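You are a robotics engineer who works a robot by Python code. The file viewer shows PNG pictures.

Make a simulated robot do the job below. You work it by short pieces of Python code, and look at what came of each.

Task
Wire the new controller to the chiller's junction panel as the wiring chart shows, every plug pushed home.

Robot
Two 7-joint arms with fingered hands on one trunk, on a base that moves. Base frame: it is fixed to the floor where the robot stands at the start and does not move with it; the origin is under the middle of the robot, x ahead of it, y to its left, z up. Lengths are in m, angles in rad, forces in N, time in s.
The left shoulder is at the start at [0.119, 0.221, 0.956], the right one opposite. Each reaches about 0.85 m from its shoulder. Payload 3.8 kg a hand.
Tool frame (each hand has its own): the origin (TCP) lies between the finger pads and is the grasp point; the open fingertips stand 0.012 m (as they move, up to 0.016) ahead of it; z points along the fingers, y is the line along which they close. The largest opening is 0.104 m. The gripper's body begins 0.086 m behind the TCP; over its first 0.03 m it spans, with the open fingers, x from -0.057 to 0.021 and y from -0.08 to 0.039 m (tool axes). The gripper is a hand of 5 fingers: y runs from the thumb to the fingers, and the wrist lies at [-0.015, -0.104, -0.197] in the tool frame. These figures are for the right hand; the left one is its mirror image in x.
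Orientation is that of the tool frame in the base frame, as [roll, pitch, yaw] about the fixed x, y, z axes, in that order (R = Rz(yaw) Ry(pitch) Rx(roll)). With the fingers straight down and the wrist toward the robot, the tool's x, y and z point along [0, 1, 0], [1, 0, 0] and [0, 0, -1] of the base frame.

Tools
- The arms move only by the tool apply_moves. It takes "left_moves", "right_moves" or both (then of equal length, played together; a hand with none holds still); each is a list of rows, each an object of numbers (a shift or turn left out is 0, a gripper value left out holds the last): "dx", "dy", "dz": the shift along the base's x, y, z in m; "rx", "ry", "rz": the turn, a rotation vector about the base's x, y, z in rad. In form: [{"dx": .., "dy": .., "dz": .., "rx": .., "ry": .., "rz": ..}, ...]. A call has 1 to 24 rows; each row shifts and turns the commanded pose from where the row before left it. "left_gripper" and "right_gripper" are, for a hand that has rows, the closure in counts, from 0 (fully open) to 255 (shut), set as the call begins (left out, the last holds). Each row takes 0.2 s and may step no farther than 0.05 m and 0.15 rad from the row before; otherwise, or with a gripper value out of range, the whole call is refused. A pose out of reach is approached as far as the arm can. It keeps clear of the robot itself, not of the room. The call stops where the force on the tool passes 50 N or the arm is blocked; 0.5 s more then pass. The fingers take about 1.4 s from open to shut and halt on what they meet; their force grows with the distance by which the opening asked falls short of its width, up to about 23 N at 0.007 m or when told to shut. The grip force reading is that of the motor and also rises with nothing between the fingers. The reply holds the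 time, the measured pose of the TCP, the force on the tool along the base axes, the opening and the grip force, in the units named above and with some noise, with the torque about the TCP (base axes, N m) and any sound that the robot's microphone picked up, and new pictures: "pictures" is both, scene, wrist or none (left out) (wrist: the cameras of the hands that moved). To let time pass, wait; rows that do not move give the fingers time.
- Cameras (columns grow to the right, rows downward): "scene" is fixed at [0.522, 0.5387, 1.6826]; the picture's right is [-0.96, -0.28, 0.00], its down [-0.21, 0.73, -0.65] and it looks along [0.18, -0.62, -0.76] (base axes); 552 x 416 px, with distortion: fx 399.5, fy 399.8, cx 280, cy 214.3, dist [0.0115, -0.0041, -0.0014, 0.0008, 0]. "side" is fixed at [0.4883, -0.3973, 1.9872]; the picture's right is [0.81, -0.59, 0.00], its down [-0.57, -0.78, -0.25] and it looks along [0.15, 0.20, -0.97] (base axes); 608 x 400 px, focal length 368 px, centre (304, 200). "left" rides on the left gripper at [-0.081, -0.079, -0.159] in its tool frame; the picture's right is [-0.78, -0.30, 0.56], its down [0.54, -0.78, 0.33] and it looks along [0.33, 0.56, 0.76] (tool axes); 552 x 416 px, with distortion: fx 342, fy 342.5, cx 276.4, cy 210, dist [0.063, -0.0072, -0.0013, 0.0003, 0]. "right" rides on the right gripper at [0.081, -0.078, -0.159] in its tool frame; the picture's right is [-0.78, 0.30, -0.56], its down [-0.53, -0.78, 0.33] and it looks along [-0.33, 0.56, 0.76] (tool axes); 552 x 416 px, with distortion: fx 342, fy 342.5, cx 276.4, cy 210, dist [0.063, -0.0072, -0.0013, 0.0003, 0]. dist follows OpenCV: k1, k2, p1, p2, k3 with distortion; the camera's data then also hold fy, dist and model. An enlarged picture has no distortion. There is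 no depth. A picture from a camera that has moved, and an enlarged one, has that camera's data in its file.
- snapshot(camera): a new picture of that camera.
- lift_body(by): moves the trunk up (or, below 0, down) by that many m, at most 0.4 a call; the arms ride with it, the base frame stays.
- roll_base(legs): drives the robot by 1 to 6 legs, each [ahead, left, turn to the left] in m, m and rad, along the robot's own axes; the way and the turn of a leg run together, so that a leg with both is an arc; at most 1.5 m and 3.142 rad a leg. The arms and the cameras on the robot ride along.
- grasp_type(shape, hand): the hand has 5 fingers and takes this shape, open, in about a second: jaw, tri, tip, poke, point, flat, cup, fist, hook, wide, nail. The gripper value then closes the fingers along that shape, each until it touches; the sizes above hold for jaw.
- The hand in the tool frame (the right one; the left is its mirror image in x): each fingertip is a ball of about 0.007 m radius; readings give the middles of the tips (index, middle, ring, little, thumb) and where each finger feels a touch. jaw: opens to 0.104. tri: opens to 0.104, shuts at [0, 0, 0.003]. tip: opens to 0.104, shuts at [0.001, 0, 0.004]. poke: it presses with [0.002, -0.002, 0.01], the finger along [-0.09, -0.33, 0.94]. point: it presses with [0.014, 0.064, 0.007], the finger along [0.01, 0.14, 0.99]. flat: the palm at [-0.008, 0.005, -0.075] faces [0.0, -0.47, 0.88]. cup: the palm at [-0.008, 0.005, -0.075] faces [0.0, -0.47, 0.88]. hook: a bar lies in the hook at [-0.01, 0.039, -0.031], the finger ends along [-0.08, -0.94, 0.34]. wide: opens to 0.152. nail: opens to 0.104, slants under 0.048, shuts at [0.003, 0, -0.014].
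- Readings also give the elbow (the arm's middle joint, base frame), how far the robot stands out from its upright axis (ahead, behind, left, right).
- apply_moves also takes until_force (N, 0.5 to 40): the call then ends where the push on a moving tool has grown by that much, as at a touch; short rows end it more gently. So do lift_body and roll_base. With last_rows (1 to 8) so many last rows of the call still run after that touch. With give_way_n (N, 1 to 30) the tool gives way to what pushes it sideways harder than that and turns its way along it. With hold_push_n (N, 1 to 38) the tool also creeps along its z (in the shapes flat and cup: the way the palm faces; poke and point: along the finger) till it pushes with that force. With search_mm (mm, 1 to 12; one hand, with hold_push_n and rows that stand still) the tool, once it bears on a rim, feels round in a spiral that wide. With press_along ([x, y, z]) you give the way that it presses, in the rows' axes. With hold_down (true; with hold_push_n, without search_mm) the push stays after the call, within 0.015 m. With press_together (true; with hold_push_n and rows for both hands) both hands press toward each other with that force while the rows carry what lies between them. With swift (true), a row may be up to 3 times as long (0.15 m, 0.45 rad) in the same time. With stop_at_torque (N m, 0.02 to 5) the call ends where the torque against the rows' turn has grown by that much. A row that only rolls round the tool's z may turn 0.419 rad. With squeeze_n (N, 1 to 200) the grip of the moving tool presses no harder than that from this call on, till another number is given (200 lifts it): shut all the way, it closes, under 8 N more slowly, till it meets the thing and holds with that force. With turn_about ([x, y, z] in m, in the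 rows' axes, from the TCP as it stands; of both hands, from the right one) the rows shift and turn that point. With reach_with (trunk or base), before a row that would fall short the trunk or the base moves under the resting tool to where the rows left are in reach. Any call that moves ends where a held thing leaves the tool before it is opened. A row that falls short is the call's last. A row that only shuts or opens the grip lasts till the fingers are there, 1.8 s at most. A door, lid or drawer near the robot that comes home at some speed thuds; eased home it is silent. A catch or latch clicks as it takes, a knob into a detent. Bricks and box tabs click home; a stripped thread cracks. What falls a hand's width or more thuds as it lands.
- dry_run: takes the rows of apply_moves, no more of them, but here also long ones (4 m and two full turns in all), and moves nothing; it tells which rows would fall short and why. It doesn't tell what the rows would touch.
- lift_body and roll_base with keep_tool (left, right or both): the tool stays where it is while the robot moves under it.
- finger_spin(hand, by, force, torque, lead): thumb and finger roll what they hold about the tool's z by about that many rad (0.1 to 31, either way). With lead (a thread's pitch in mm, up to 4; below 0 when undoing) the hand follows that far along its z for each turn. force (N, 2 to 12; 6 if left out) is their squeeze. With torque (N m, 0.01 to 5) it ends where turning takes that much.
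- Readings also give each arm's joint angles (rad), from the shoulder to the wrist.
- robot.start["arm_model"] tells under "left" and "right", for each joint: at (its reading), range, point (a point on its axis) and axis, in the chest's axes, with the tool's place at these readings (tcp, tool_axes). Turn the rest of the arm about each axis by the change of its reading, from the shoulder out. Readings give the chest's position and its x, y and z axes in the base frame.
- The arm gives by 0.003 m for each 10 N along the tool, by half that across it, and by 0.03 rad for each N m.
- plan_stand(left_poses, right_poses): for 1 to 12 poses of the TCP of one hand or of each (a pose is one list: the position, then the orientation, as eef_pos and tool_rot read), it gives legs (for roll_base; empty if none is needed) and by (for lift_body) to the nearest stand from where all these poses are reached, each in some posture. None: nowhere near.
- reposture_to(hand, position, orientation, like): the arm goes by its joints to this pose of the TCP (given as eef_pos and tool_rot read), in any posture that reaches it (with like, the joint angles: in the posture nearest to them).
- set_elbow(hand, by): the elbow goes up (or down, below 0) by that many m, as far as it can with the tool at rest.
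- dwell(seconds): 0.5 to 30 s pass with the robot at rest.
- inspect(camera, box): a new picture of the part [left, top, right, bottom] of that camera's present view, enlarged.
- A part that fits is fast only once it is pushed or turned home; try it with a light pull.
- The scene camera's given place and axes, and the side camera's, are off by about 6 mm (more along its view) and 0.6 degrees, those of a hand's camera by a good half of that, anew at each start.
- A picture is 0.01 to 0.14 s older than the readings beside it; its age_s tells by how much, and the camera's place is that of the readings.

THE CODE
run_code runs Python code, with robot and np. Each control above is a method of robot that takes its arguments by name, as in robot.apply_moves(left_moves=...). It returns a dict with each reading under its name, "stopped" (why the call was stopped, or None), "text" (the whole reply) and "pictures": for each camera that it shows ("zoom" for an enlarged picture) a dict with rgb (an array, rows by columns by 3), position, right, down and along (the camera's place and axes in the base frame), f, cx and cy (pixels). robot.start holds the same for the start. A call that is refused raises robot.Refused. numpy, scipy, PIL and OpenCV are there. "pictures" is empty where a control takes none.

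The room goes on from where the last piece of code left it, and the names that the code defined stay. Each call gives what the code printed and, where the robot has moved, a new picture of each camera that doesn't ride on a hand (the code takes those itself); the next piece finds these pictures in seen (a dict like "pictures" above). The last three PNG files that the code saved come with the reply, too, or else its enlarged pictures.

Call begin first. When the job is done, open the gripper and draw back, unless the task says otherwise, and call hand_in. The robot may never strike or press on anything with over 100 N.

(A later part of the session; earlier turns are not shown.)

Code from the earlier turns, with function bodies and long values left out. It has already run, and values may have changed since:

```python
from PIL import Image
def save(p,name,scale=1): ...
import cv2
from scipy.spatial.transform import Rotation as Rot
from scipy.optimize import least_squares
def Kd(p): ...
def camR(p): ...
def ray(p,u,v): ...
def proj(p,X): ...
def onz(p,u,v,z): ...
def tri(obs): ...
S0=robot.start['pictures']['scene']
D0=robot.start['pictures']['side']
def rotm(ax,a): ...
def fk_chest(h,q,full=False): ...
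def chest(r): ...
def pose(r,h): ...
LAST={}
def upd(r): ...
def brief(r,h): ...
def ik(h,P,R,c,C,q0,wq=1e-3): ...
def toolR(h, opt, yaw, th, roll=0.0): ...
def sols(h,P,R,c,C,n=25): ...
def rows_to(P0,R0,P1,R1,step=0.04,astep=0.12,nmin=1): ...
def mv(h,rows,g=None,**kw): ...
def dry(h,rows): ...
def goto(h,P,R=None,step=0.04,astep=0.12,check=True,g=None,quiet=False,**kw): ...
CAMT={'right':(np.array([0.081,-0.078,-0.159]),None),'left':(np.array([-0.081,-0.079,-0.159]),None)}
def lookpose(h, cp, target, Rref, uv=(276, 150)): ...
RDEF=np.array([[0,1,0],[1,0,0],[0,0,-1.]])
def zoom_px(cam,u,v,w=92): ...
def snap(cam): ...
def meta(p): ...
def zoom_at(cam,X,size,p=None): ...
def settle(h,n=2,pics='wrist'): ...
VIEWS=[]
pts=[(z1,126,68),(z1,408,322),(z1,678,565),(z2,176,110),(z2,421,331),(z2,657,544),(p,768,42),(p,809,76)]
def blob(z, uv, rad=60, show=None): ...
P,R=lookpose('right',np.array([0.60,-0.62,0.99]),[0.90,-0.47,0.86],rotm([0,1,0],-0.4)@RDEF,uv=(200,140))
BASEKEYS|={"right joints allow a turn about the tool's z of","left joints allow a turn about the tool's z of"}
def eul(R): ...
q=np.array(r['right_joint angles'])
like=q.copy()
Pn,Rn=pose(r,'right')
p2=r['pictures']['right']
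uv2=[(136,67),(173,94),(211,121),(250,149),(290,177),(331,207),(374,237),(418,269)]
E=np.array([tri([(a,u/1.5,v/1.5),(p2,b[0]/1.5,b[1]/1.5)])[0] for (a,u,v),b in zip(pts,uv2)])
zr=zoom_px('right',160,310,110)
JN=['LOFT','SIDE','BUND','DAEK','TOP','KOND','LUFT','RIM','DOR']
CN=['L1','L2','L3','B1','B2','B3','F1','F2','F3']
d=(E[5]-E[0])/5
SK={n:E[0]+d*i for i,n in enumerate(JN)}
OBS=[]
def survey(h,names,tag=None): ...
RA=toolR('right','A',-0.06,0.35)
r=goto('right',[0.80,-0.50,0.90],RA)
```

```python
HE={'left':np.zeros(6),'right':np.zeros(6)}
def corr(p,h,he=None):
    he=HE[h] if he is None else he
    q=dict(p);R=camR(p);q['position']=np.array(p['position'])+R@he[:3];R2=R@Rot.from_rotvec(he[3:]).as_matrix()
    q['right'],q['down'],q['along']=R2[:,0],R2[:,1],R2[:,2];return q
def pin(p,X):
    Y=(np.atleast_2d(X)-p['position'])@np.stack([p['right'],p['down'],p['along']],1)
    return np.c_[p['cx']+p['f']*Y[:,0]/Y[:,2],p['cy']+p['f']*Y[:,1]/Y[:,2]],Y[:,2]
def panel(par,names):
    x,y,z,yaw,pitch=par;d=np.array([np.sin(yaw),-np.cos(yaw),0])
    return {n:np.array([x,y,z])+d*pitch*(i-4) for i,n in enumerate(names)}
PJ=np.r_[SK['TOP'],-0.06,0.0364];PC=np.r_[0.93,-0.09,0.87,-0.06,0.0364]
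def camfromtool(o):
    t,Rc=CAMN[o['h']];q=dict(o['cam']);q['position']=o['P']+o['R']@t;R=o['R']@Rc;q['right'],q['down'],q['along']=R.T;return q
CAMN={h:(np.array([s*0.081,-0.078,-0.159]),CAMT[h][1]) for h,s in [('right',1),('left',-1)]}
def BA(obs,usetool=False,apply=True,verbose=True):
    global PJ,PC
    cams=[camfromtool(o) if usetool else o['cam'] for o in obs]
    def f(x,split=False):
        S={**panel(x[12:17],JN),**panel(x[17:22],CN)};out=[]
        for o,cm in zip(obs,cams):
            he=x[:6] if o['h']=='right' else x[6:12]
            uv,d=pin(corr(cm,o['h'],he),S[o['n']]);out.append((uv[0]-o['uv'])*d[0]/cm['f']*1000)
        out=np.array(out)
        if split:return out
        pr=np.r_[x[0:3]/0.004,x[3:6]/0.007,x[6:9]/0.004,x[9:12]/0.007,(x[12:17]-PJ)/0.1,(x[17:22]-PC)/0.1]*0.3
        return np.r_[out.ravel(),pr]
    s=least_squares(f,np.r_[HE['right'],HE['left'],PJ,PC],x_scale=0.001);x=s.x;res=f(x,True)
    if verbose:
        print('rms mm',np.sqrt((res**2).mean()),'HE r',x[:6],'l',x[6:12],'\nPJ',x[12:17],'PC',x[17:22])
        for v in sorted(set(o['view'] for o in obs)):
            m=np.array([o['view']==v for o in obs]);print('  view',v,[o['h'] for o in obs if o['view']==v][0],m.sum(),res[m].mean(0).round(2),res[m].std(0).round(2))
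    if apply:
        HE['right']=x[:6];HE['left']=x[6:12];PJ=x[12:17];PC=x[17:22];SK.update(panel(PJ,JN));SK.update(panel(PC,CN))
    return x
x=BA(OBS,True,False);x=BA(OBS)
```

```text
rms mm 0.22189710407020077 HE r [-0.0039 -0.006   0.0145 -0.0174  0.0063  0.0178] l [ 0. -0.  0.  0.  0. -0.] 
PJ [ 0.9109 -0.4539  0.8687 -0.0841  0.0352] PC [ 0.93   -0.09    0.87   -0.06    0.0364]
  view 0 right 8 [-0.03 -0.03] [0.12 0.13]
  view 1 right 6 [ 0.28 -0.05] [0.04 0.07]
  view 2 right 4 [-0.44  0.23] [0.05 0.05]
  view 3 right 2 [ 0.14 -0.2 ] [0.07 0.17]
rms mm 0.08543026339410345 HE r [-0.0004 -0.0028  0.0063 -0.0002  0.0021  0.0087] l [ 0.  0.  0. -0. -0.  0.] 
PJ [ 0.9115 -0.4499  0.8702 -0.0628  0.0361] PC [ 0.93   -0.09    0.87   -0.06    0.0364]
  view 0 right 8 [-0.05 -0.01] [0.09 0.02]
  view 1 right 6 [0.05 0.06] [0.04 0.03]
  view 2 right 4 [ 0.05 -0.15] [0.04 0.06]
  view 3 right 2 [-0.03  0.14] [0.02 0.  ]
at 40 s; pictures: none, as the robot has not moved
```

```python
_survey=survey
def survey(h,names,pred=None):
    r=settle(h);p0=r['pictures'][h];p=corr(p0,h);P,R=pose(r,h);uv=proj(p,[SK[n] for n in names]);got=[];todo=[]
    for n,q in zip(names,uv):
        v=(SK[n]-p['position']);v=v/np.linalg.norm(v)
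        if 8<q[0]<544 and 8<q[1]<408 and v@p['along']>0.5 and v[0]>0.2: todo.append((n,q))
    res=[]
    while todo:
        n0,q0=todo[0];grp=[t for t in todo if np.all(np.abs(t[1]-q0)<[70,46])]
        qs=np.array([t[1] for t in grp]);cen=(qs.min(0)+qs.max(0))/2
        if np.any(qs.max(0)-qs.min(0)>[70,46]): grp=grp[:1];cen=q0
        z=zoom_px(h,cen[0],cen[1],100);zc=corr(z,h)
        for n,q in grp:
            u=proj(zc,SK[n])[0];b=blob(z,u,rad=70)
            if b is not None and np.linalg.norm(b[0]-u)<(pred or 30):
                res.append(dict(h=h,n=n,cam=meta(z),P=P,R=R,uv=b[0],area=b[1],cnt=b[2],view=len(VIEWS),q=r[h+'_joint angles'],base=r['robot x, y, heading']));got.append((n,np.round(b[0]-u).astype(int).tolist(),int(b[1])))
        todo=[t for t in todo if t[0] not in [g[0] for g in grp]]
    VIEWS.append(p0);OBS.extend(res);print(len(VIEWS)-1,got);return res
r=goto('right',[0.83,-0.36,0.90],RA,quiet=True);res=survey('right',JN)
r=goto('right',[0.74,-0.36,0.93],toolR('right','A',0.3,0.6),quiet=True);res=survey('right',JN)
r=goto('right',[0.80,-0.45,0.93],rotm([0,1,0],-0.1)@RDEF,quiet=True);res=survey('right',JN)
r=goto('right',[0.66,-0.42,1.0],rotm([0,1,0],-0.2)@RDEF,quiet=True);res=survey('right',JN)
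r=goto('right',[0.76,-0.27,0.93],rotm([0,0,1],0.3)@RDEF,quiet=True);res=survey('right',JN);save(VIEWS[-1],'a.png',1.5)
x=BA(OBS)
```

```text
4 [('LOFT', [12, 0], 1582), ('SIDE', [10, 1], 995), ('BUND', [9, 1], 697), ('DAEK', [7, 2], 1888), ('TOP', [7, 3], 1561)]
5 [('LOFT', [7, 4], 1545), ('SIDE', [6, 4], 1285), ('BUND', [5, 4], 1063), ('DAEK', [4, 4], 3121), ('TOP', [4, 5], 2678), ('KOND', [3, 5], 2250), ('LUFT', [2, 5], 272), ('RIM', [2, 5], 239), ('DOR', [1, 5], 209)]
6 [('LOFT', [-9, -2], 1596), ('SIDE', [-7, -1], 1407), ('BUND', [-6, -1], 1222), ('DAEK', [-5, -1], 3766), ('TOP', [-4, 0], 3349), ('KOND', [-13, -7], 1831)]
7 [('LOFT', [-2, 4], 644), ('SIDE', [-2, 4], 596), ('BUND', [-2, 3], 559), ('DAEK', [-3, 3], 1756), ('TOP', [-3, 3], 1626), ('KOND', [-3, 3], 1523), ('LUFT', [-3, 2], 163)]
8 []
rms mm 0.2359307912379597 HE r [-0.0002 -0.001   0.0053  0.0045  0.0009  0.0048] l [-0.  0. -0.  0.  0. -0.] 
PJ [ 0.9111 -0.449   0.8696 -0.056   0.0362] PC [ 0.93   -0.09    0.87   -0.06    0.0364]
  view 0 right 8 [-0.3  -0.01] [0.13 0.04]
  view 1 right 6 [0.18 0.15] [0.17 0.1 ]
  view 2 right 4 [-0.15 -0.32] [0.1  0.06]
  view 3 right 2 [ 0.1  -0.04] [0.08 0.08]
  view 4 right 5 [-0.06  0.08] [0.09 0.03]
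  view 5 right 9 [0.01 0.05] [0.11 0.11]
  view 6 right 6 [0.23 0.09] [0.5  0.34]
  view 7 right 7 [ 0.09 -0.13] [0.1 0.1]
at 51 s; pictures: scene, side, a.png
```

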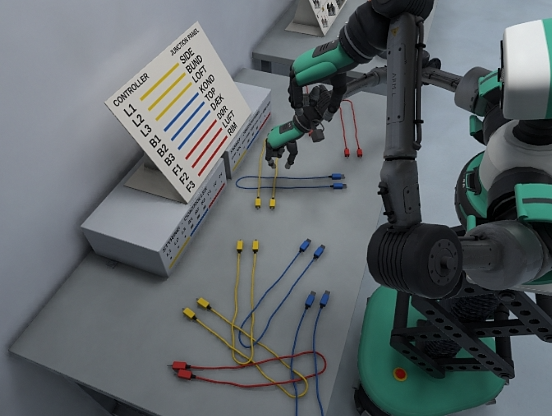

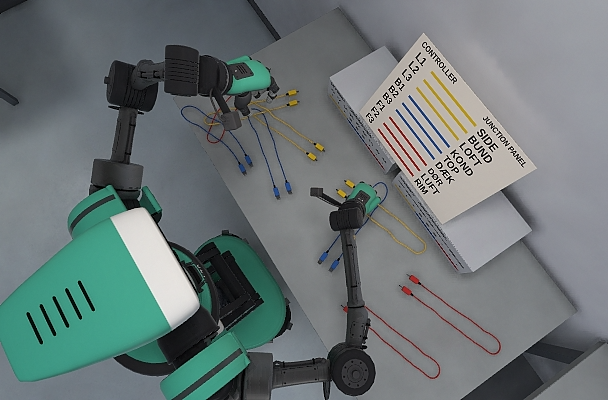

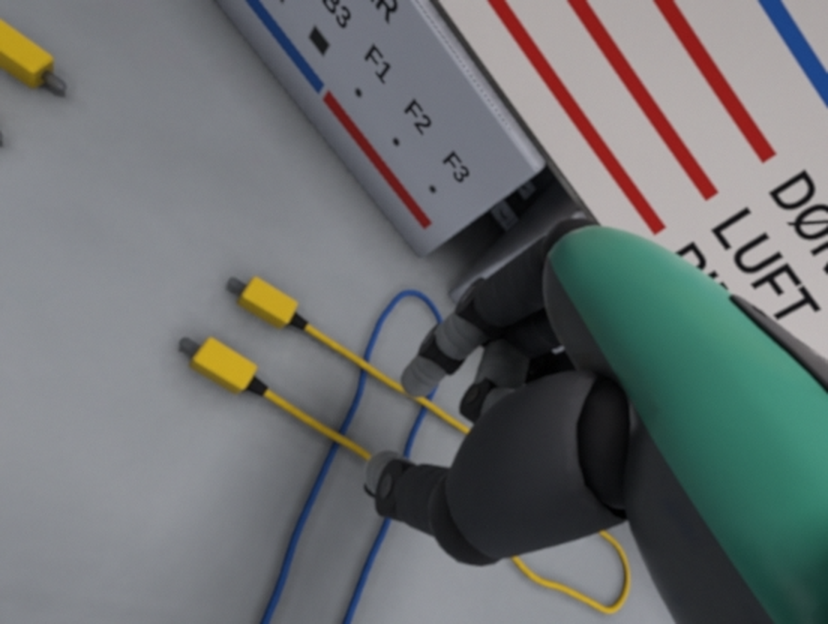

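```python
OBS[:]=[o for o in OBS if not(o['view']==6 and o['n']=='KOND')]
x=BA(OBS)
pc=corr(VIEWS[-1],'right');Ec=np.array([onz(pc,u/1.5,v/1.5,PJ[2]) for u,v in [(319,41),(358,92),(396,141),(432,189)]]);print(Ec,np.linalg.norm(np.diff(Ec,axis=0),axis=1))
d=(Ec[3]-Ec[0])/3;PC=np.r_[Ec[0]-d,np.arctan2(d[0],-d[1]),np.linalg.norm(d)];SK.update(panel(PC,CN));print(PC)
res=survey('right',CN,pred=45)
r=goto('right',[0.72,-0.28,0.93],rotm([0,0,1],0.4)@rotm([0,1,0],-0.4)@RDEF,quiet=True);res=survey('right',CN+JN,pred=45);save(VIEWS[-1],'a.png',1.5)
x=BA(OBS)
```

```text
rms mm 0.169639510375999 HE r [-0.0005 -0.0011  0.0057  0.0045  0.0015  0.0053] l [ 0. -0.  0. -0. -0. -0.] 
PJ [ 0.9111 -0.4491  0.8697 -0.0566  0.0362] PC [ 0.93   -0.09    0.87   -0.06    0.0364]
  view 0 right 8 [-0.31  0.02] [0.07 0.05]
  view 1 right 6 [0.16 0.12] [0.12 0.07]
  view 2 right 4 [-0.09 -0.29] [0.07 0.06]
  view 3 right 2 [0.13 0.02] [0.07 0.06]
  view 4 right 5 [-0.04  0.1 ] [0.07 0.03]
  view 5 right 9 [-0.01  0.02] [0.13 0.09]
  view 6 right 5 [0.17 0.02] [0.17 0.11]
  view 7 right 7 [ 0.15 -0.07] [0.11 0.1 ]
[[ 0.9301 -0.1053  0.8697]
 [ 0.9279 -0.1411  0.8697]
 [ 0.9261 -0.1772  0.8697]
 [ 0.9231 -0.2136  0.8697]] [0.0359 0.0362 0.0365]
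[ 0.9324 -0.0692  0.8697 -0.0645  0.0362]
9 [('B3', [0, -2], 3738), ('F1', [0, -1], 494), ('F2', [1, -1], 466), ('F3', [1, -1], 443)]
10 [('L2', [8, 0], 641), ('L3', [8, 0], 657), ('B1', [9, 0], 2321), ('B2', [10, 0], 2296), ('B3', [11, 0], 2332), ('F1', [11, 0], 332), ('F2', [11, 0], 328), ('F3', [11, 0], 335)]
rms mm 0.3081806921488567 HE r [ 0.     -0.0007  0.0058  0.0053 -0.0003  0.0068] l [ 0. -0. -0.  0.  0. -0.] 
PJ [ 0.911  -0.4491  0.8698 -0.0569  0.0362] PC [ 0.9307 -0.0712  0.872  -0.0666  0.0359]
  view 0 right 8 [-0.32  0.03] [0.08 0.12]
  view 1 right 6 [0.07 0.18] [0.07 0.14]
  view 2 right 4 [-0.13 -0.3 ] [0.03 0.08]
  view 3 right 2 [ 0.15 -0.02] [0.07 0.07]
  view 4 right 5 [-0.11  0.04] [0.06 0.04]
  view 5 right 9 [0.04 0.05] [0.12 0.06]
  view 6 right 5 [ 0.06 -0.06] [0.12 0.15]
  view 7 right 7 [ 0.32 -0.05] [0.21 0.05]
  view 9 right 4 [0.91 0.43] [0.08 0.07]
  view 10 right 8 [-0.45 -0.23] [0.37 0.21]
at 54 s; pictures: scene, side, a.png
```

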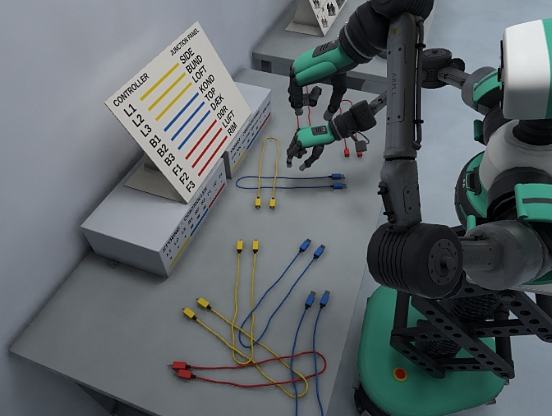

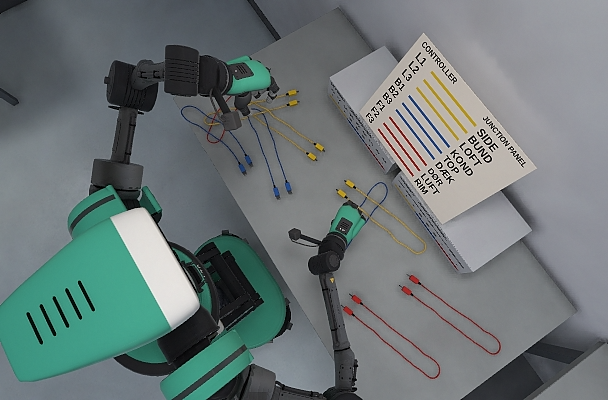

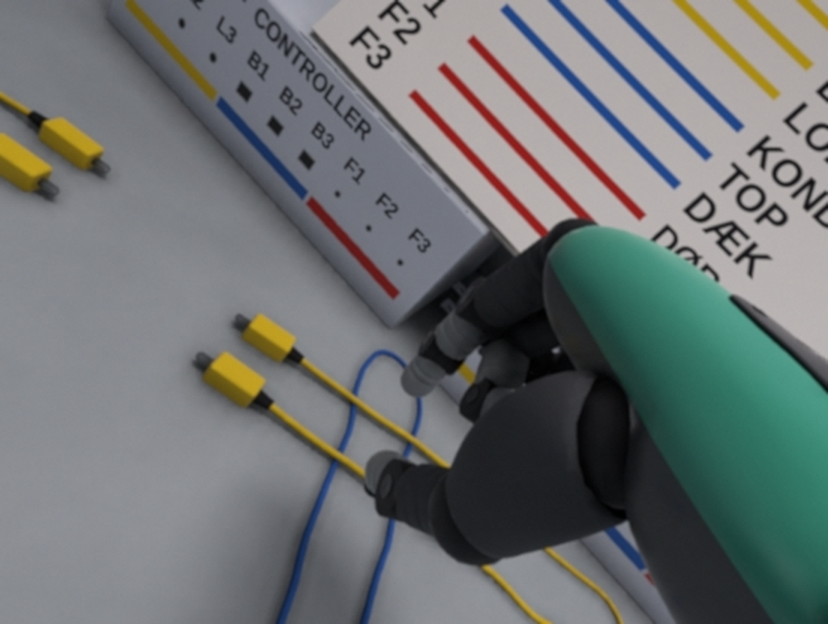

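```python
r=goto('right',[0.62,-0.58,1.02],RDEF,quiet=True)
r=goto('left',[0.74,-0.02,1.0],rotm([0,1,0],-0.2)@RDEF);res=survey('left',CN+JN,pred=60)
r=goto('left',[0.78,0.06,0.92],rotm([0,0,1],-0.4)@rotm([0,1,0],-0.3)@RDEF,quiet=True);res=survey('left',CN+JN,pred=60);save(VIEWS[-1],'a.png',1.5)
x=BA(OBS,verbose=False)
r=goto('left',[0.74,-0.22,0.93],rotm([0,0,1],-0.3)@rotm([0,1,0],-0.3)@RDEF,quiet=True);res=survey('left',CN+JN,pred=60)
r=goto('left',[0.80,-0.12,0.93],rotm([0,0,1],0.5)@RDEF,quiet=True);res=survey('left',CN+JN,pred=60)
x=BA(OBS,verbose=False)
LA=toolR('left','A',-0.06,0.35)
r=goto('left',[0.82,-0.18,0.90],LA);res=survey('left',CN+JN,pred=60)
r=goto('left',[0.84,-0.02,0.90],LA);res=survey('left',CN+JN,pred=60);save(VIEWS[-1],'b.png',1.5)
x=BA(OBS)
```

```text
t=58.6 left pos=[0.7379, -0.0195, 0.9986] rot=[2.946, 0.003, 1.568] F=[0.1, -1.0, 0.4] gap=0.0341 ff=0.1 stop=None 
   err 0.0026 0.006 q [1.649, 1.035, -1.374, 2.068, 0.867, -1.272, 1.094] elbow [0.4032, 0.2601, 1.1275]
11 [('L2', [4, -9], 439), ('L3', [3, -8], 491), ('B1', [2, -7], 1872), ('B2', [1, -6], 2107), ('B3', [-1, -4], 2356), ('F1', [-3, -2], 368), ('F2', [-6, 1], 414), ('F3', [-10, 4], 465)]
12 [('L2', [3, -5], 845), ('L3', [2, -3], 859), ('B1', [2, -1], 3042), ('B2', [1, 2], 3164), ('B3', [0, 4], 3226), ('F1', [-1, 7], 469), ('F2', [-2, 11], 480)]
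13 [('F2', [44, -13], 51), ('LOFT', [3, -6], 801), ('SIDE', [5, -6], 853), ('BUND', [7, -6], 907), ('DAEK', [8, -6], 3286), ('TOP', [11, -6], 3513), ('KOND', [13, -6], 3678)]
14 [('L2', [-4, -2], 335), ('L3', [-3, -3], 429), ('B1', [-2, -4], 1811), ('B2', [-1, -5], 2199), ('B3', [0, -7], 2705), ('F1', [1, -9], 481), ('F2', [2, -10], 611), ('F3', [3, -12], 798)]
t=68.7 left pos=[0.818, -0.1802, 0.8996] rot=[-3.138, 0.351, 3.083] F=[0.9, 0.3, 0.8] gap=0.0341 ff=0.1 stop=None 
   err 0.002 0.0035 q [1.48, -0.106, -1.318, 0.848, 0.527, -1.881, 2.421] elbow [0.5122, -0.0362, 1.0751]
15 [('L1', [2, 15], 129), ('L2', [4, 16], 209), ('L3', [6, 18], 245), ('B1', [9, 19], 1420), ('B2', [12, 21], 1739), ('B3', [17, 23], 2001), ('F1', [21, 25], 328), ('F2', [27, 29], 506), ('F3', [34, 34], 697)]
t=70.7 left pos=[0.8432, -0.0187, 0.901] rot=[-3.137, 0.351, 3.081] F=[-0.3, 0.9, 0.2] gap=0.0341 ff=0.0 stop=None 
   err 0.0036 0.0049 q [1.51, 0.365, -1.393, 1.196, 0.651, -1.792, 2.349] elbow [0.5099, 0.1022, 1.0808]
16 [('L1', [10, 29], 386), ('L2', [15, 33], 480), ('L3', [20, 38], 660)]
rms mm 0.7614244213665984 HE r [ 0.0009 -0.0015  0.0054  0.0028 -0.0011  0.0067] l [-0.0012 -0.0011 -0.0064 -0.0091 -0.0036 -0.0028] 
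PJ [ 0.9108 -0.4495  0.87   -0.0579  0.0362] PC [ 0.9343 -0.0701  0.8701 -0.0623  0.0364]
  view 0 right 8 [-0.46 -0.04] [0.12 0.04]
  view 1 right 6 [0.01 0.45] [0.07 0.17]
  view 2 right 4 [-0.1  -0.06] [0.05 0.12]
  view 3 right 2 [ 0.13 -0.15] [0.07 0.06]
  view 4 right 5 [-0.23 -0.25] [0.08 0.04]
  view 5 right 9 [ 0.03 -0.37] [0.07 0.06]
  view 6 right 5 [-0.01  0.28] [0.15 0.18]
  view 7 right 7 [ 0.37 -0.16] [0.19 0.03]
  view 9 right 4 [1.53 0.27] [0.04 0.08]
  view 10 right 8 [-0.5   0.17] [0.04 0.03]
  view 11 left 8 [ 0.37 -0.59] [0.17 0.25]
  view 12 left 7 [0.03 0.72] [0.39 0.25]
  view 13 left 7 [-1.29  0.61] [2.57 0.39]
  view 14 left 8 [1.32 0.37] [0.37 0.24]
  view 15 left 9 [-0.4  -0.72] [0.3  0.35]
  view 16 left 3 [-0.35 -0.35] [0.17 0.04]
at 71 s; pictures: scene, side, a.png, b.png
```

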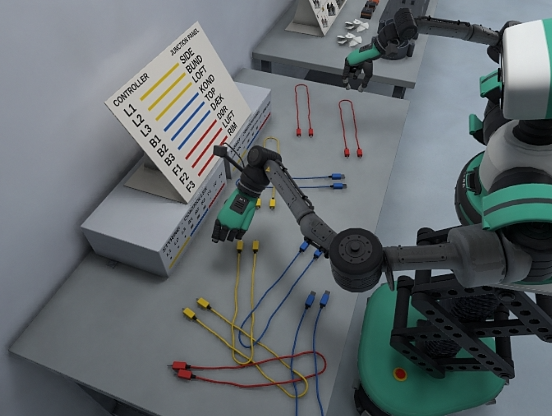

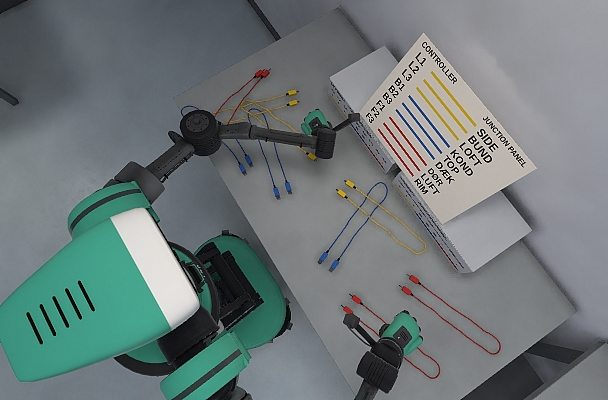

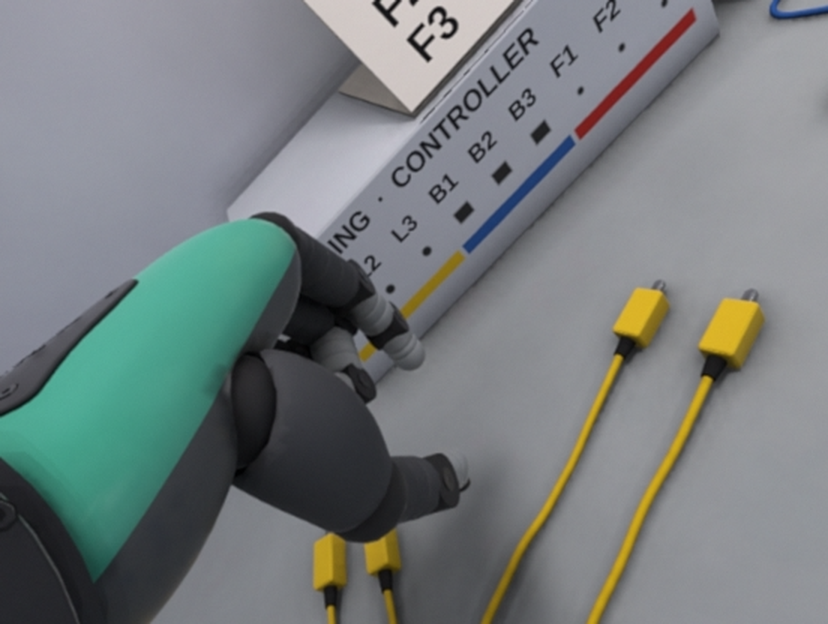

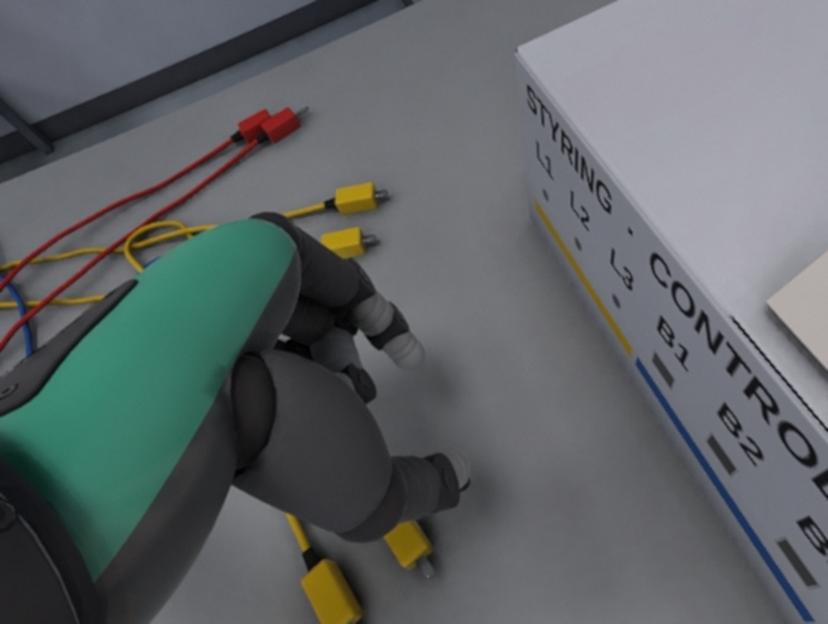

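```python
OBS[:]=[o for o in OBS if not(o['view']==13 and o['n']=='F2')]
def BA2(obs,verbose=True):
    global PJ,PC
    vs=sorted(set(o['view'] for o in obs));vi={v:i for i,v in enumerate(vs)}
    def f(x,split=False):
        S={**panel(x[12:17],JN),**panel(x[17:22],CN)};out=[];V=x[22:].reshape(-1,6)
        for o in obs:
            he=(x[:6] if o['h']=='right' else x[6:12])+V[vi[o['view']]]
            uv,d=pin(corr(o['cam'],o['h'],he),S[o['n']]);out.append((uv[0]-o['uv'])*d[0]/o['cam']['f']*1000)
        out=np.array(out)
        if split:return out
        return np.r_[out.ravel()/0.05,x[0:3]/0.004,x[3:6]/0.007,x[6:9]/0.004,x[9:12]/0.007,(V[:,:3]/0.0006).ravel(),(V[:,3:]/0.0012).ravel()]
    s=least_squares(f,np.r_[HE['right'],HE['left'],PJ,PC,np.zeros(6*len(vs))],x_scale=0.001,loss='soft_l1');x=s.x;res=f(x,True)
    HE['right']=x[:6];HE['left']=x[6:12];PJ=x[12:17];PC=x[17:22];SK.update(panel(PJ,JN));SK.update(panel(PC,CN))
    cov=np.linalg.inv(s.jac.T@s.jac);sd=np.sqrt(np.diag(cov))
    if verbose:print('rms',np.sqrt((res**2).mean()),'HE',x[:12],'\nsd',sd[:12],'\nPJ',PJ,PJ[4]*1000,'PC',PC,PC[4]*1000);print((x[22:].reshape(-1,6)*1000).round(1))
BA2(OBS)
r=mv('left',[{}],g=210)
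Rref=rotm([0,0,1],1.2)@rotm([0,1,0],-0.5)@RDEF
P,R=lookpose('right',np.array([0.72,-0.34,0.95]),[0.83,-0.02,0.90],Rref,uv=(200,150));print(P,R)
r=goto('right',[0.66,-0.40,0.98],rotm([0,0,1],0.5)@rotm([0,1,0],-0.3)@RDEF)
print(dry('right',rows_to(*pose(LAST,'right'),P,R)))
```

```text
rms 0.023714200797161668 HE [-0.0003 -0.0023  0.0069  0.0008  0.0014  0.0069 -0.001   0.0022 -0.0023  0.0007  0.0007 -0.0078] 
sd [0.0007 0.0005 0.001  0.0012 0.0013 0.0013 0.0008 0.0006 0.0011 0.0013 0.0013 0.0013] 
PJ [ 0.9109 -0.4497  0.8697 -0.0607  0.0361] 36.086499760873515 PC [ 0.9339 -0.0707  0.8697 -0.0612  0.0361] 36.12493140149832
[[-0.5  0.1  0.  -0.  -0.3  1.5]
 [-0.1  0.1  0.  -0.2 -0.3  0.1]
 [-0.1  0.2 -0.1  0.5  0.3 -1. ]
 [ 0.1  0.2  0.3 -0.2  0.  -0.2]
 [-0.2 -0.1 -0.2  0.3 -0.1  0. ]
 [ 0.3 -0.4 -0.7 -0.1 -0.3  0.5]
 [ 0.1  0.1  0.9 -0.4  0.2  0.8]
 [ 0.4 -0.  -0.7  0.3  0.2  0.4]
 [ 0.9 -0.2  0.4 -0.1  2.  -1.4]
 [-0.5  0.   0.2 -0.1 -0.8 -0.6]
 [-0.4  0.4 -1.2  0.2  0.6  0.1]
 [ 0.2  0.1  0.8 -0.3  0.2 -0.8]
 [ 0.1 -0.1  0.6 -0.5 -0.5 -0.3]
 [ 1.   0.  -0.5  0.4 -0.2  0.7]
 [-0.4 -0.8 -0.  -0.  -0.1 -0.2]
 [-0.1  0.2 -0.   0.2 -0.   0.4]]
[ 0.8419 -0.2004  0.891 ] [[-0.9649  0.1954  0.1752]
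 [ 0.2622  0.6878  0.6769]
 [ 0.0117  0.6991 -0.715 ]]
t=74.0 right pos=[0.6587, -0.3979, 0.9807] rot=[2.845, -0.003, 2.066] F=[-0.2, -0.4, -0.8] gap=0.0217 ff=0.1 stop=None 
   err 0.0026 0.0066 q [1.454, 1.485, -1.285, 2.316, 1.157, -0.726, 0.515] elbow [0.2846, -0.7046, 1.1327]
every row is in reach
right fingertips at the last pose, as now bent (base frame): [[0.848, -0.189, 0.901], [0.842, -0.241, 0.922], [0.857, -0.253, 0.926], [0.866, -0.262, 0.93], [0.84, -0.216, 0.876]]
at 74 s; pictures: scene, side
```

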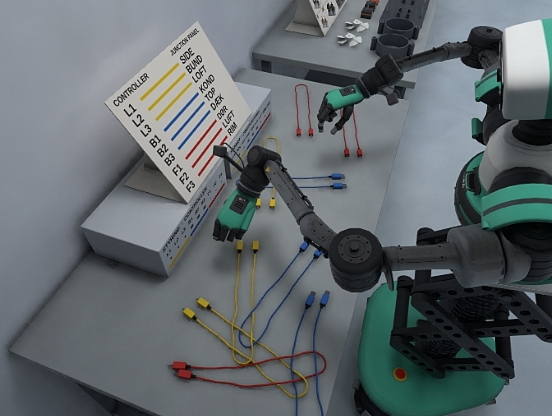

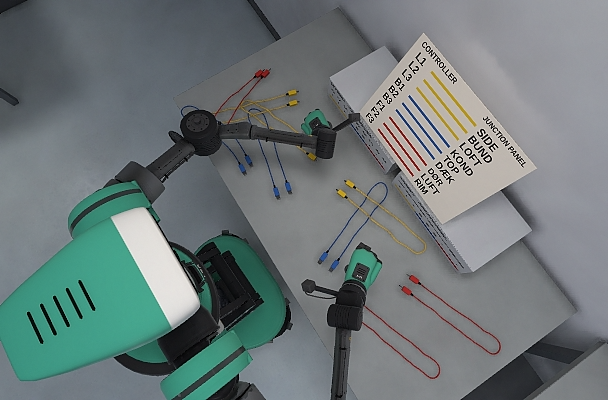

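```python
P,R=lookpose('right',np.array([0.68,-0.35,0.95]),[0.83,-0.02,0.90],Rref,uv=(200,150));print(P)
r=goto('right',P,R);r=settle('right');p=r['pictures']['right'];save(p,'a.png',1.5)
Pl,Rl=pose(r,'left');z=zoom_at('right',Pl+[0,0,0.03],0.16,corr(p,'right'))
from PIL import ImageDraw
def draw(z,h,polys=(),pts=(),name='b.png',scale=1.8,gain=1.0):
    a=np.clip(np.asarray(z['rgb']).astype(float)*gain,0,255).astype('uint8')
    im=Image.fromarray(a).resize((int(a.shape[1]*scale),int(a.shape[0]*scale)),Image.BICUBIC);d=ImageDraw.Draw(im)
    zc=corr(z,h) if h in HE else z
    for X,col in polys:
        uv=(proj(zc,X)+0.5)*scale-0.5;d.line([tuple(q) for q in uv],fill=col,width=1)
    for X,col in pts:
        for q in (proj(zc,X)+0.5)*scale-0.5: d.line([q[0]-4,q[1],q[0]+4,q[1]],fill=col);d.line([q[0],q[1]-4,q[0],q[1]+4],fill=col)
    if name: im.save(name)
    return im
tips=Pl+np.array(r['left_fingertips'])@Rl.T
fw=np.array([np.cos(-0.06),np.sin(-0.06),0]);lf=np.array([-fw[1],fw[0],0])
draw(z,'right',[([Pl-0.07*fw+0.03*lf+[0,0,0.007],Pl+0.03*fw+0.03*lf+[0,0,0.007]],'yellow'),([Pl-0.07*fw,Pl+0.03*fw],'cyan')],[(tips,'red'),([Pl],'lime')],gain=1.5);print(r['left_finger_gap'])
```

```text
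[ 0.8158 -0.2223  0.8945]
t=76.2 right pos=[0.8174, -0.2275, 0.894] rot=[2.352, 0.017, 2.783] F=[-0.1, 0.1, -0.1] gap=0.0217 ff=0.0 stop=None 
   err 0.0055 0.0079 q [1.045, 0.532, -0.918, 1.147, 2.349, -0.787, -1.485] elbow [0.447, -0.5461, 0.9855]
0.017
at 77 s; pictures: scene, side, a.png, b.png
```

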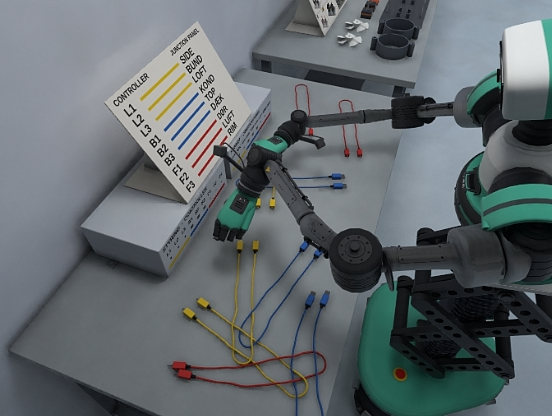

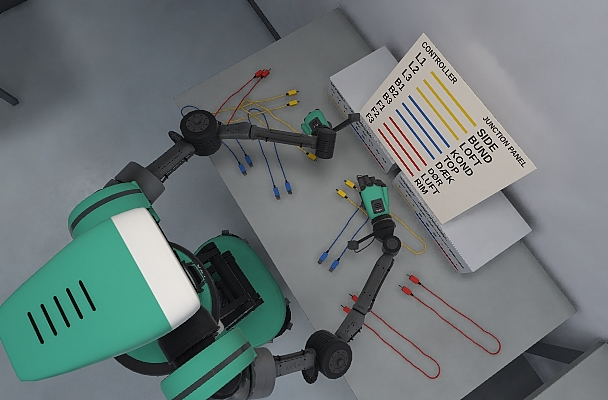

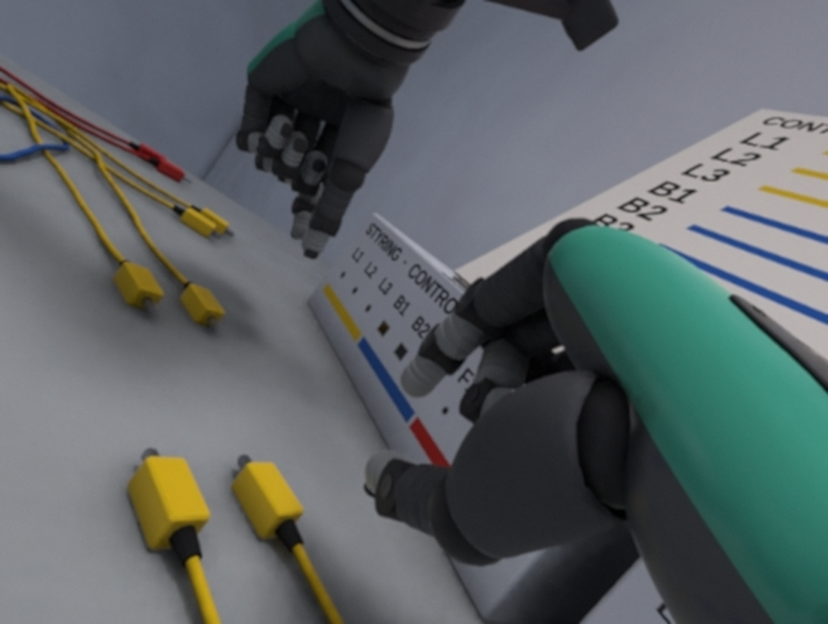

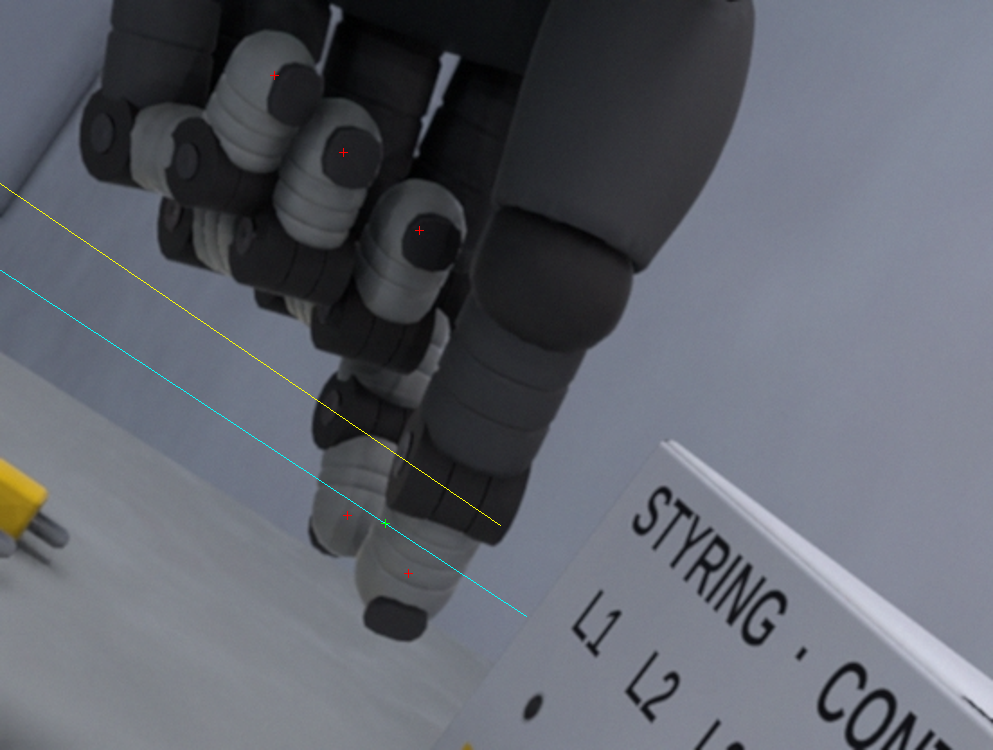

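```python
r=goto('left',[0.80,0.0,0.93],rotm([0,0,1],-0.35)@RDEF);r=settle('right');p=r['pictures']['right']
Pl,Rl=pose(r,'left');z=zoom_at('right',Pl+[0,0,0.012],0.13,corr(p,'right'))
print(Rl.T@(p['position']-Pl))
T=lambda X:Pl+np.array(X)@Rl.T
def rect(yc,zc,w,hh): return T([[0,yc-w/2,zc-hh/2],[0,yc+w/2,zc-hh/2],[0,yc+w/2,zc+hh/2],[0,yc-w/2,zc+hh/2],[0,yc-w/2,zc-hh/2]])
draw(z,'right',[(rect(y,0.0035,0.017,0.014),'yellow') for y in(-0.0361,0,0.0361)],[(T(r['left_fingertips']),'red'),([Pl],'lime')],gain=1.5);print(r['left_fingertips'])
```

```text
t=80.3 left pos=[0.7968, -0.0023, 0.9289] rot=[3.141, 0.004, 1.214] F=[-0.5, 0.7, -1.0] gap=0.017 ff=0.0 stop=None 
   err 0.0041 0.0079 q [1.606, 0.904, -1.44, 1.6, 1.265, -1.004, 0.398] elbow [0.4335, 0.2322, 1.1141]
[-0.3722  0.0148 -0.0182]
[[0.0007, 0.0175, 0.0049], [0.0092, -0.0047, -0.0468], [0.0241, -0.0077, -0.0547], [0.0363, -0.0081, -0.062], [-0.0003, -0.0165, 0.0025]]
at 81 s; pictures: scene, side, b.png
```

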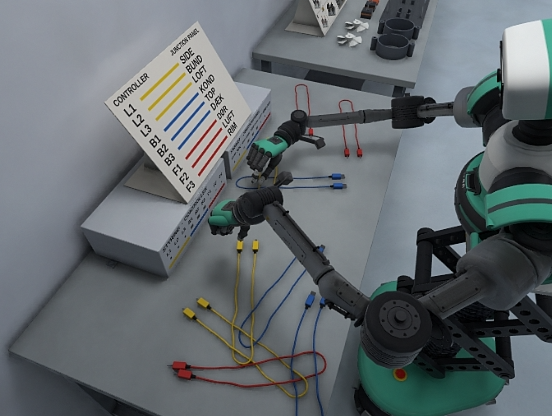

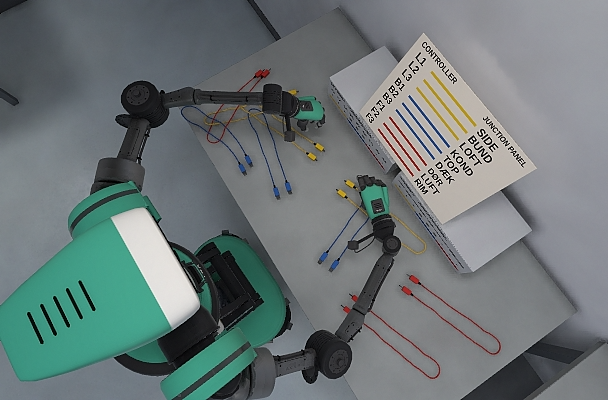

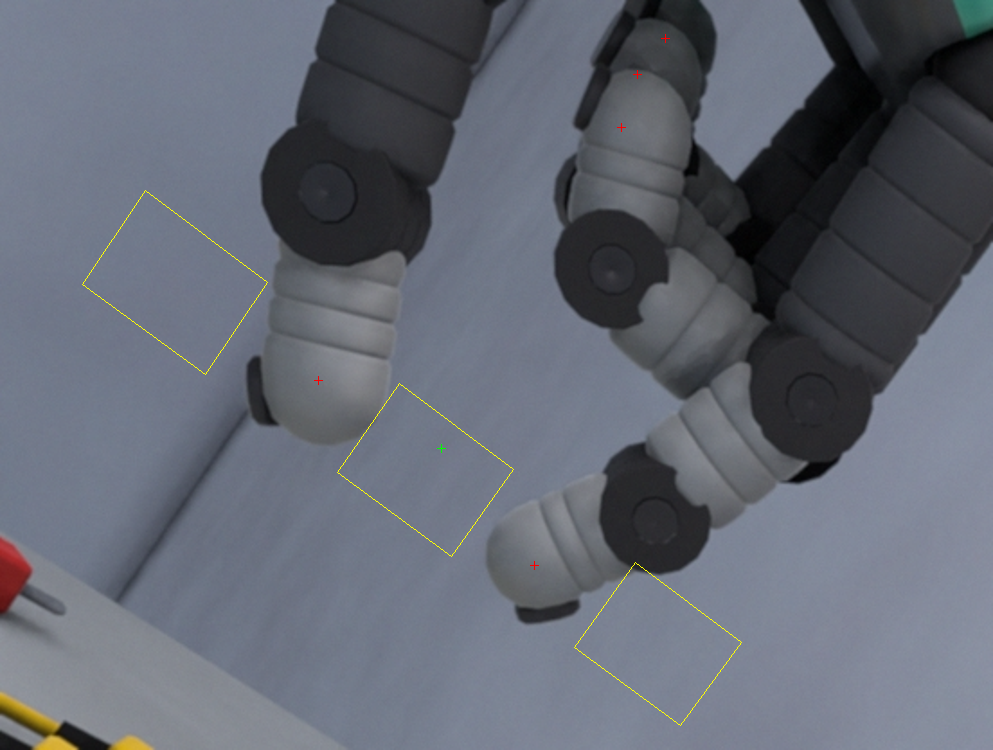

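```python
from scipy.spatial import ConvexHull
from scipy import ndimage as ndi
DIM={'y':dict(L=0.028,W=0.017,H=0.014,r=0.0015,Lp=0.010,rp=0.00275),'r':dict(L=0.024,W=0.017,H=0.014,r=0.0015,Lp=0.014,rp=0.00175),'b':dict(L=0.030,W=0.017,H=0.014,r=0.0015,Lp=0.016,wp=0.0135,hp=0.009)}
ZT=0.81
def chroma(rgb,col):
    a=cv2.GaussianBlur(np.asarray(rgb).astype('float32'),(0,0),0.8);R,G,B=a[...,0],a[...,1],a[...,2]
    if col=='y': c=np.minimum(R,G*1.15)-B
    elif col=='r': c=R-1.25*G
    else: c=B-1.25*R-0.0*G
    return c,a.max(2)
def bodymask(z,col,uv,pxmm):
    c,v=chroma(z['rgb'],col);m=((c/(v+8))>0.28)
    k=max(3,int(round(5.5*pxmm))|1);mo=cv2.morphologyEx(m.astype('uint8'),cv2.MORPH_OPEN,cv2.getStructuringElement(cv2.MORPH_ELLIPSE,(k,k)))
    n,lab,st,ce=cv2.connectedComponentsWithStats(mo)
    if n<2: return None
    i=1+int(np.argmin(np.linalg.norm(ce[1:]-uv,axis=1)));k2=max(3,int(3*pxmm)|1)
    keep=cv2.dilate((lab==i).astype('uint8'),cv2.getStructuringElement(cv2.MORPH_ELLIPSE,(k2,k2)))>0
    return m&keep,c,ce[i]
def edgepts(mask,c,step=3):
    cn=max(cv2.findContours(mask.astype('uint8'),cv2.RETR_EXTERNAL,cv2.CHAIN_APPROX_NONE)[0],key=len)[:,0,:].astype(float)
    sm=ndi.gaussian_filter1d(cn,3,axis=0,mode='wrap');t=np.roll(sm,-2,0)-np.roll(sm,2,0);t/=np.linalg.norm(t,axis=1,keepdims=True)+1e-9
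    n=np.c_[t[:,1],-t[:,0]]
    if ((sm-sm.mean(0))*n).sum()<0:n=-n
    sm,n=sm[::step],n[::step];H,W=c.shape
    ok=(sm[:,0]>6)&(sm[:,0]<W-7)&(sm[:,1]>6)&(sm[:,1]<H-7);sm,n=sm[ok],n[ok]
    s=np.arange(-5,5.01,0.25);Q=sm[:,None,:]+s[None,:,None]*n[:,None,:]
    pr=ndi.map_coordinates(c,[Q[...,1],Q[...,0]],order=1);hi=pr[:,:6].mean(1);lo=pr[:,-6:].mean(1)
    fr=np.clip((pr-lo[:,None])/(hi-lo+1e-6)[:,None],0,1);off=-5-0.125+fr.sum(1)*0.25
    return (sm+off[:,None]*n)[hi-lo>8]
SG=np.array([[a,b,c] for a in(-1,1) for b in(-1,1) for c in(-1,1)],float)
def sdist(poly,E):
    A=poly;B=np.roll(poly,-1,0);D=B-A;L2=(D**2).sum(1)+1e-12
    V=E[:,None,:]-A[None];t=np.clip((V*D).sum(2)/L2,0,1);d=np.linalg.norm(V-t[...,None]*D,axis=2).min(1)
    inside=((D[None,:,0]*V[...,1]-D[None,:,1]*V[...,0])>0).all(1);return np.where(inside,-d,d)
def silres(zc,E,X,Rp,d):
    half=np.array([d['L'],d['W'],d['H']])/2-d['r'];uv,dep=pin(zc,X+(SG*half)@Rp.T)
    poly=uv[ConvexHull(uv).vertices];s=zc['f']/dep.mean()
    # radius grows off axis
    cen=(uv.mean(0)-[zc['cx'],zc['cy']])/zc['f'];k=(1+cen@cen)**0.25
    return (sdist(poly,E)/s-d['r']*k)*1000
def plugpolys(X,Rp,col):
    d=DIM[col];L,W,H=d['L']/2,d['W']/2,d['H']/2;T=lambda A:X+np.array(A)@Rp.T;out=[]
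    for zz in(-H,H): out.append(T([[-L,-W,zz],[L,-W,zz],[L,W,zz],[-L,W,zz],[-L,-W,zz]]))
    for a in(-L,L):
        for b in(-W,W): out.append(T([[a,b,-H],[a,b,H]]))
    e=L+d['Lp']
    if col=='b':
        w,hh=d['wp']/2,d['hp']/2
        for xx in(L,e): out.append(T([[xx,-w,-hh],[xx,w,-hh],[xx,w,hh],[xx,-w,hh],[xx,-w,-hh]]))
        for a in(-w,w):
            for b in(-hh,hh): out.append(T([[L,a,b],[e,a,b]]))
    else:
        an=np.linspace(0,2*np.pi,17)
        for xx in(L,e): out.append(T(np.c_[np.full(17,xx),d['rp']*np.cos(an),d['rp']*np.sin(an)]))
        out.append(T([[L,0,0],[e,0,0]]))
    return out
def getview(h,X,col,size=0.062,p=None):
    p=p or snap(h);z=zoom_at(h,X,size,corr(p,h) if h in HE else p);zc=corr(z,h) if h in HE else z
    uv,dep=pin(zc,X);b=bodymask(z,col,uv[0],zc['f']/dep[0]/1000)
    if b is None: return dict(h=h,z=z,zc=zc,E=None)
    return dict(h=h,z=z,zc=zc,E=edgepts(b[0],b[1]),cen=b[2])
def RZ(a): return rotm([0,0,1],a) if a else np.eye(3)
r=goto('left',[0.70,0.10,1.02],RDEF,quiet=True)
r=settle('right');YV=[]
YV.append([getview('right',X,'y') for X in ([0.823,-0.198,0.817],[0.779,-0.2,0.817])])
r=goto('right',[0.76,-0.28,0.90],RDEF,quiet=True);r=settle('right')
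YV.append([getview('right',X,'y') for X in ([0.823,-0.198,0.817],[0.779,-0.2,0.817])])
r=goto('right',[0.76,-0.26,0.90],toolR('right','A',0.5,0.2),quiet=True);r=settle('right')
YV.append([getview('right',X,'y') for X in ([0.823,-0.198,0.817],[0.779,-0.2,0.817])])
for k in range(2): print(tri([(v[k]['zc'],*v[k]['cen']) for v in YV]))
def sheet(ims,name,cols=3):
    w,hh=ims[0].size;rows=(len(ims)+cols-1)//cols;S=Image.new('RGB',(w*min(cols,len(ims)),hh*rows))
    for i,im in enumerate(ims): S.paste(im,((i%cols)*w,(i//cols)*hh))
    S.save(name)
sheet([draw(v[k]['z'],'right',name=None,scale=0.7) for k in range(2) for v in YV],'a.png')
```

```text
(array([ 0.8098, -0.2009,  0.8265]), [0.0002777113204893548, 0.00048421456922115904, 0.0002462757486290534])
(array([ 0.7679, -0.2106,  0.8266]), [0.00032166109971557325, 0.00040555890553450365, 0.00015199452796151402])
at 89 s; pictures: scene, side, a.png
```

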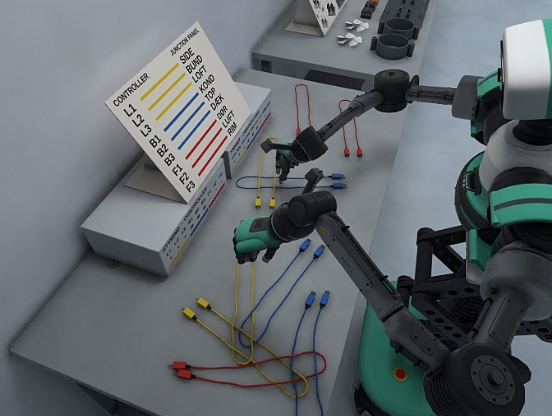

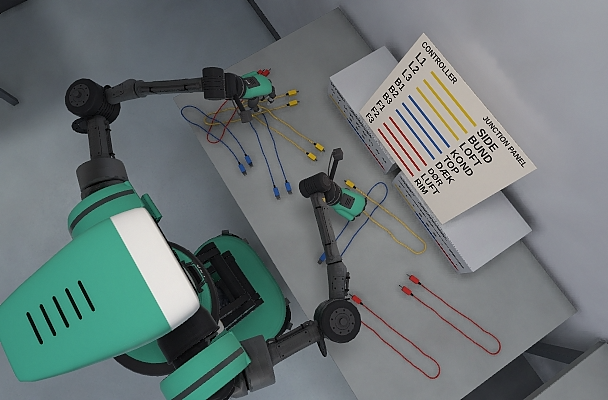

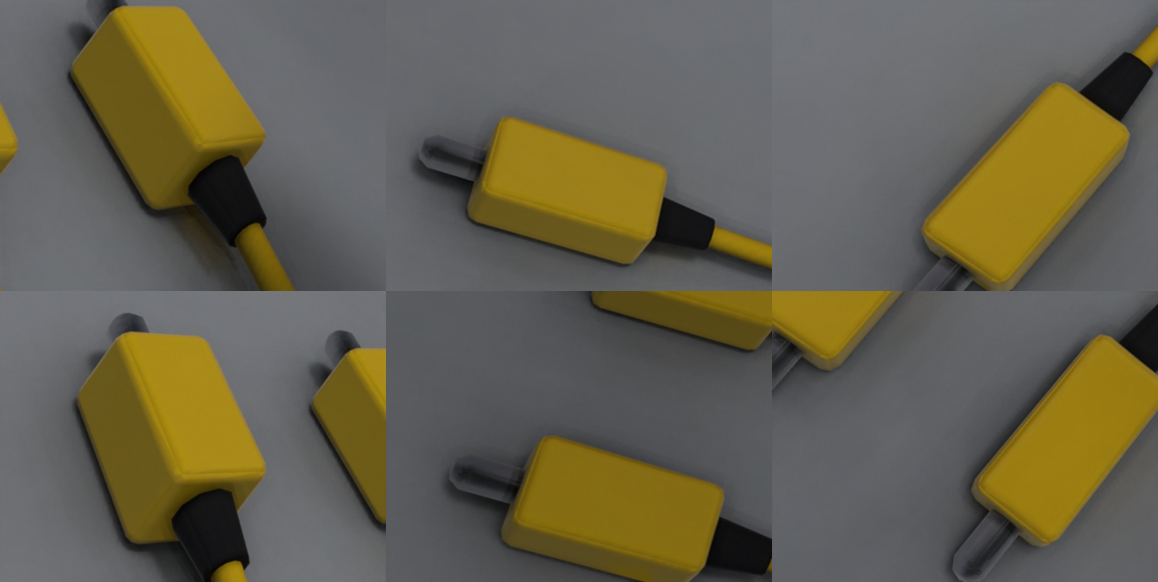

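```python
def shifted(zc,s):
    q=dict(zc);q['position']=zc['position']+s;return q
def fitdims(groups,inits,col):
    # groups: list over views of list over plugs
    nv,npg=len(groups),len(inits);d0=DIM[col]
    def f(x):
        d=dict(d0,L=x[0],W=x[1],H=x[2],r=x[3]);out=[]
        for i,g in enumerate(groups):
            s=x[5+3*npg+3*i:][:3]
            for k,v in enumerate(g):
                if v is None or v['E'] is None: continue
                a=x[5+3*k:][:3];out.append(silres(shifted(v['zc'],s),v['E'],np.array([a[0],a[1],x[4]]),RZ(a[2]),d))
        return np.concatenate(out+[x[5+3*npg:]/0.0007*0.05])
    x=np.r_[d0['L'],d0['W'],d0['H'],d0['r'],0.8265,np.ravel(inits),np.zeros(3*nv)]
    for fs in(1.0,0.3,0.08): x=least_squares(f,x,loss='cauchy',f_scale=fs,x_scale=0.001).x
    print('dims mm',x[:4]*1000,'z',x[4],x[5:5+3*npg],'shifts',(x[5+3*npg:]*1000).round(1),'med',np.median(np.abs(f(x))))
    DIM[col].update(L=x[0],W=x[1],H=x[2],r=x[3]);ims=[]
    for k in range(npg):
        for i,g in enumerate(groups):
            if g[k] is None: continue
            a=x[5+3*k:][:3];s=x[5+3*npg+3*i:][:3]
            ims.append(draw(g[k]['z'],g[k]['h'],[(q-s,'cyan') for q in plugpolys(np.array([a[0],a[1],x[4]]),RZ(a[2]),col)],name=None,scale=0.8,gain=1.3))
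    return x,ims
x,ims=fitdims(YV,[[0.8098,-0.2009,1.7],[0.7679,-0.2106,1.7]],'y');sheet(ims,'a.png')
```

```text
dims mm [0.0012 0.0007 0.0006 0.0001] z 0.9487884864181596 [ 0.7682 -0.1996  1.8708  0.7682 -0.1996  1.802 ] shifts [  83.1  150.5    0.    79.7    0.1 -107.8   -0.   -26.9 -117.1] med 7.522057202113603e-06
at 89 s; pictures: a.png
```

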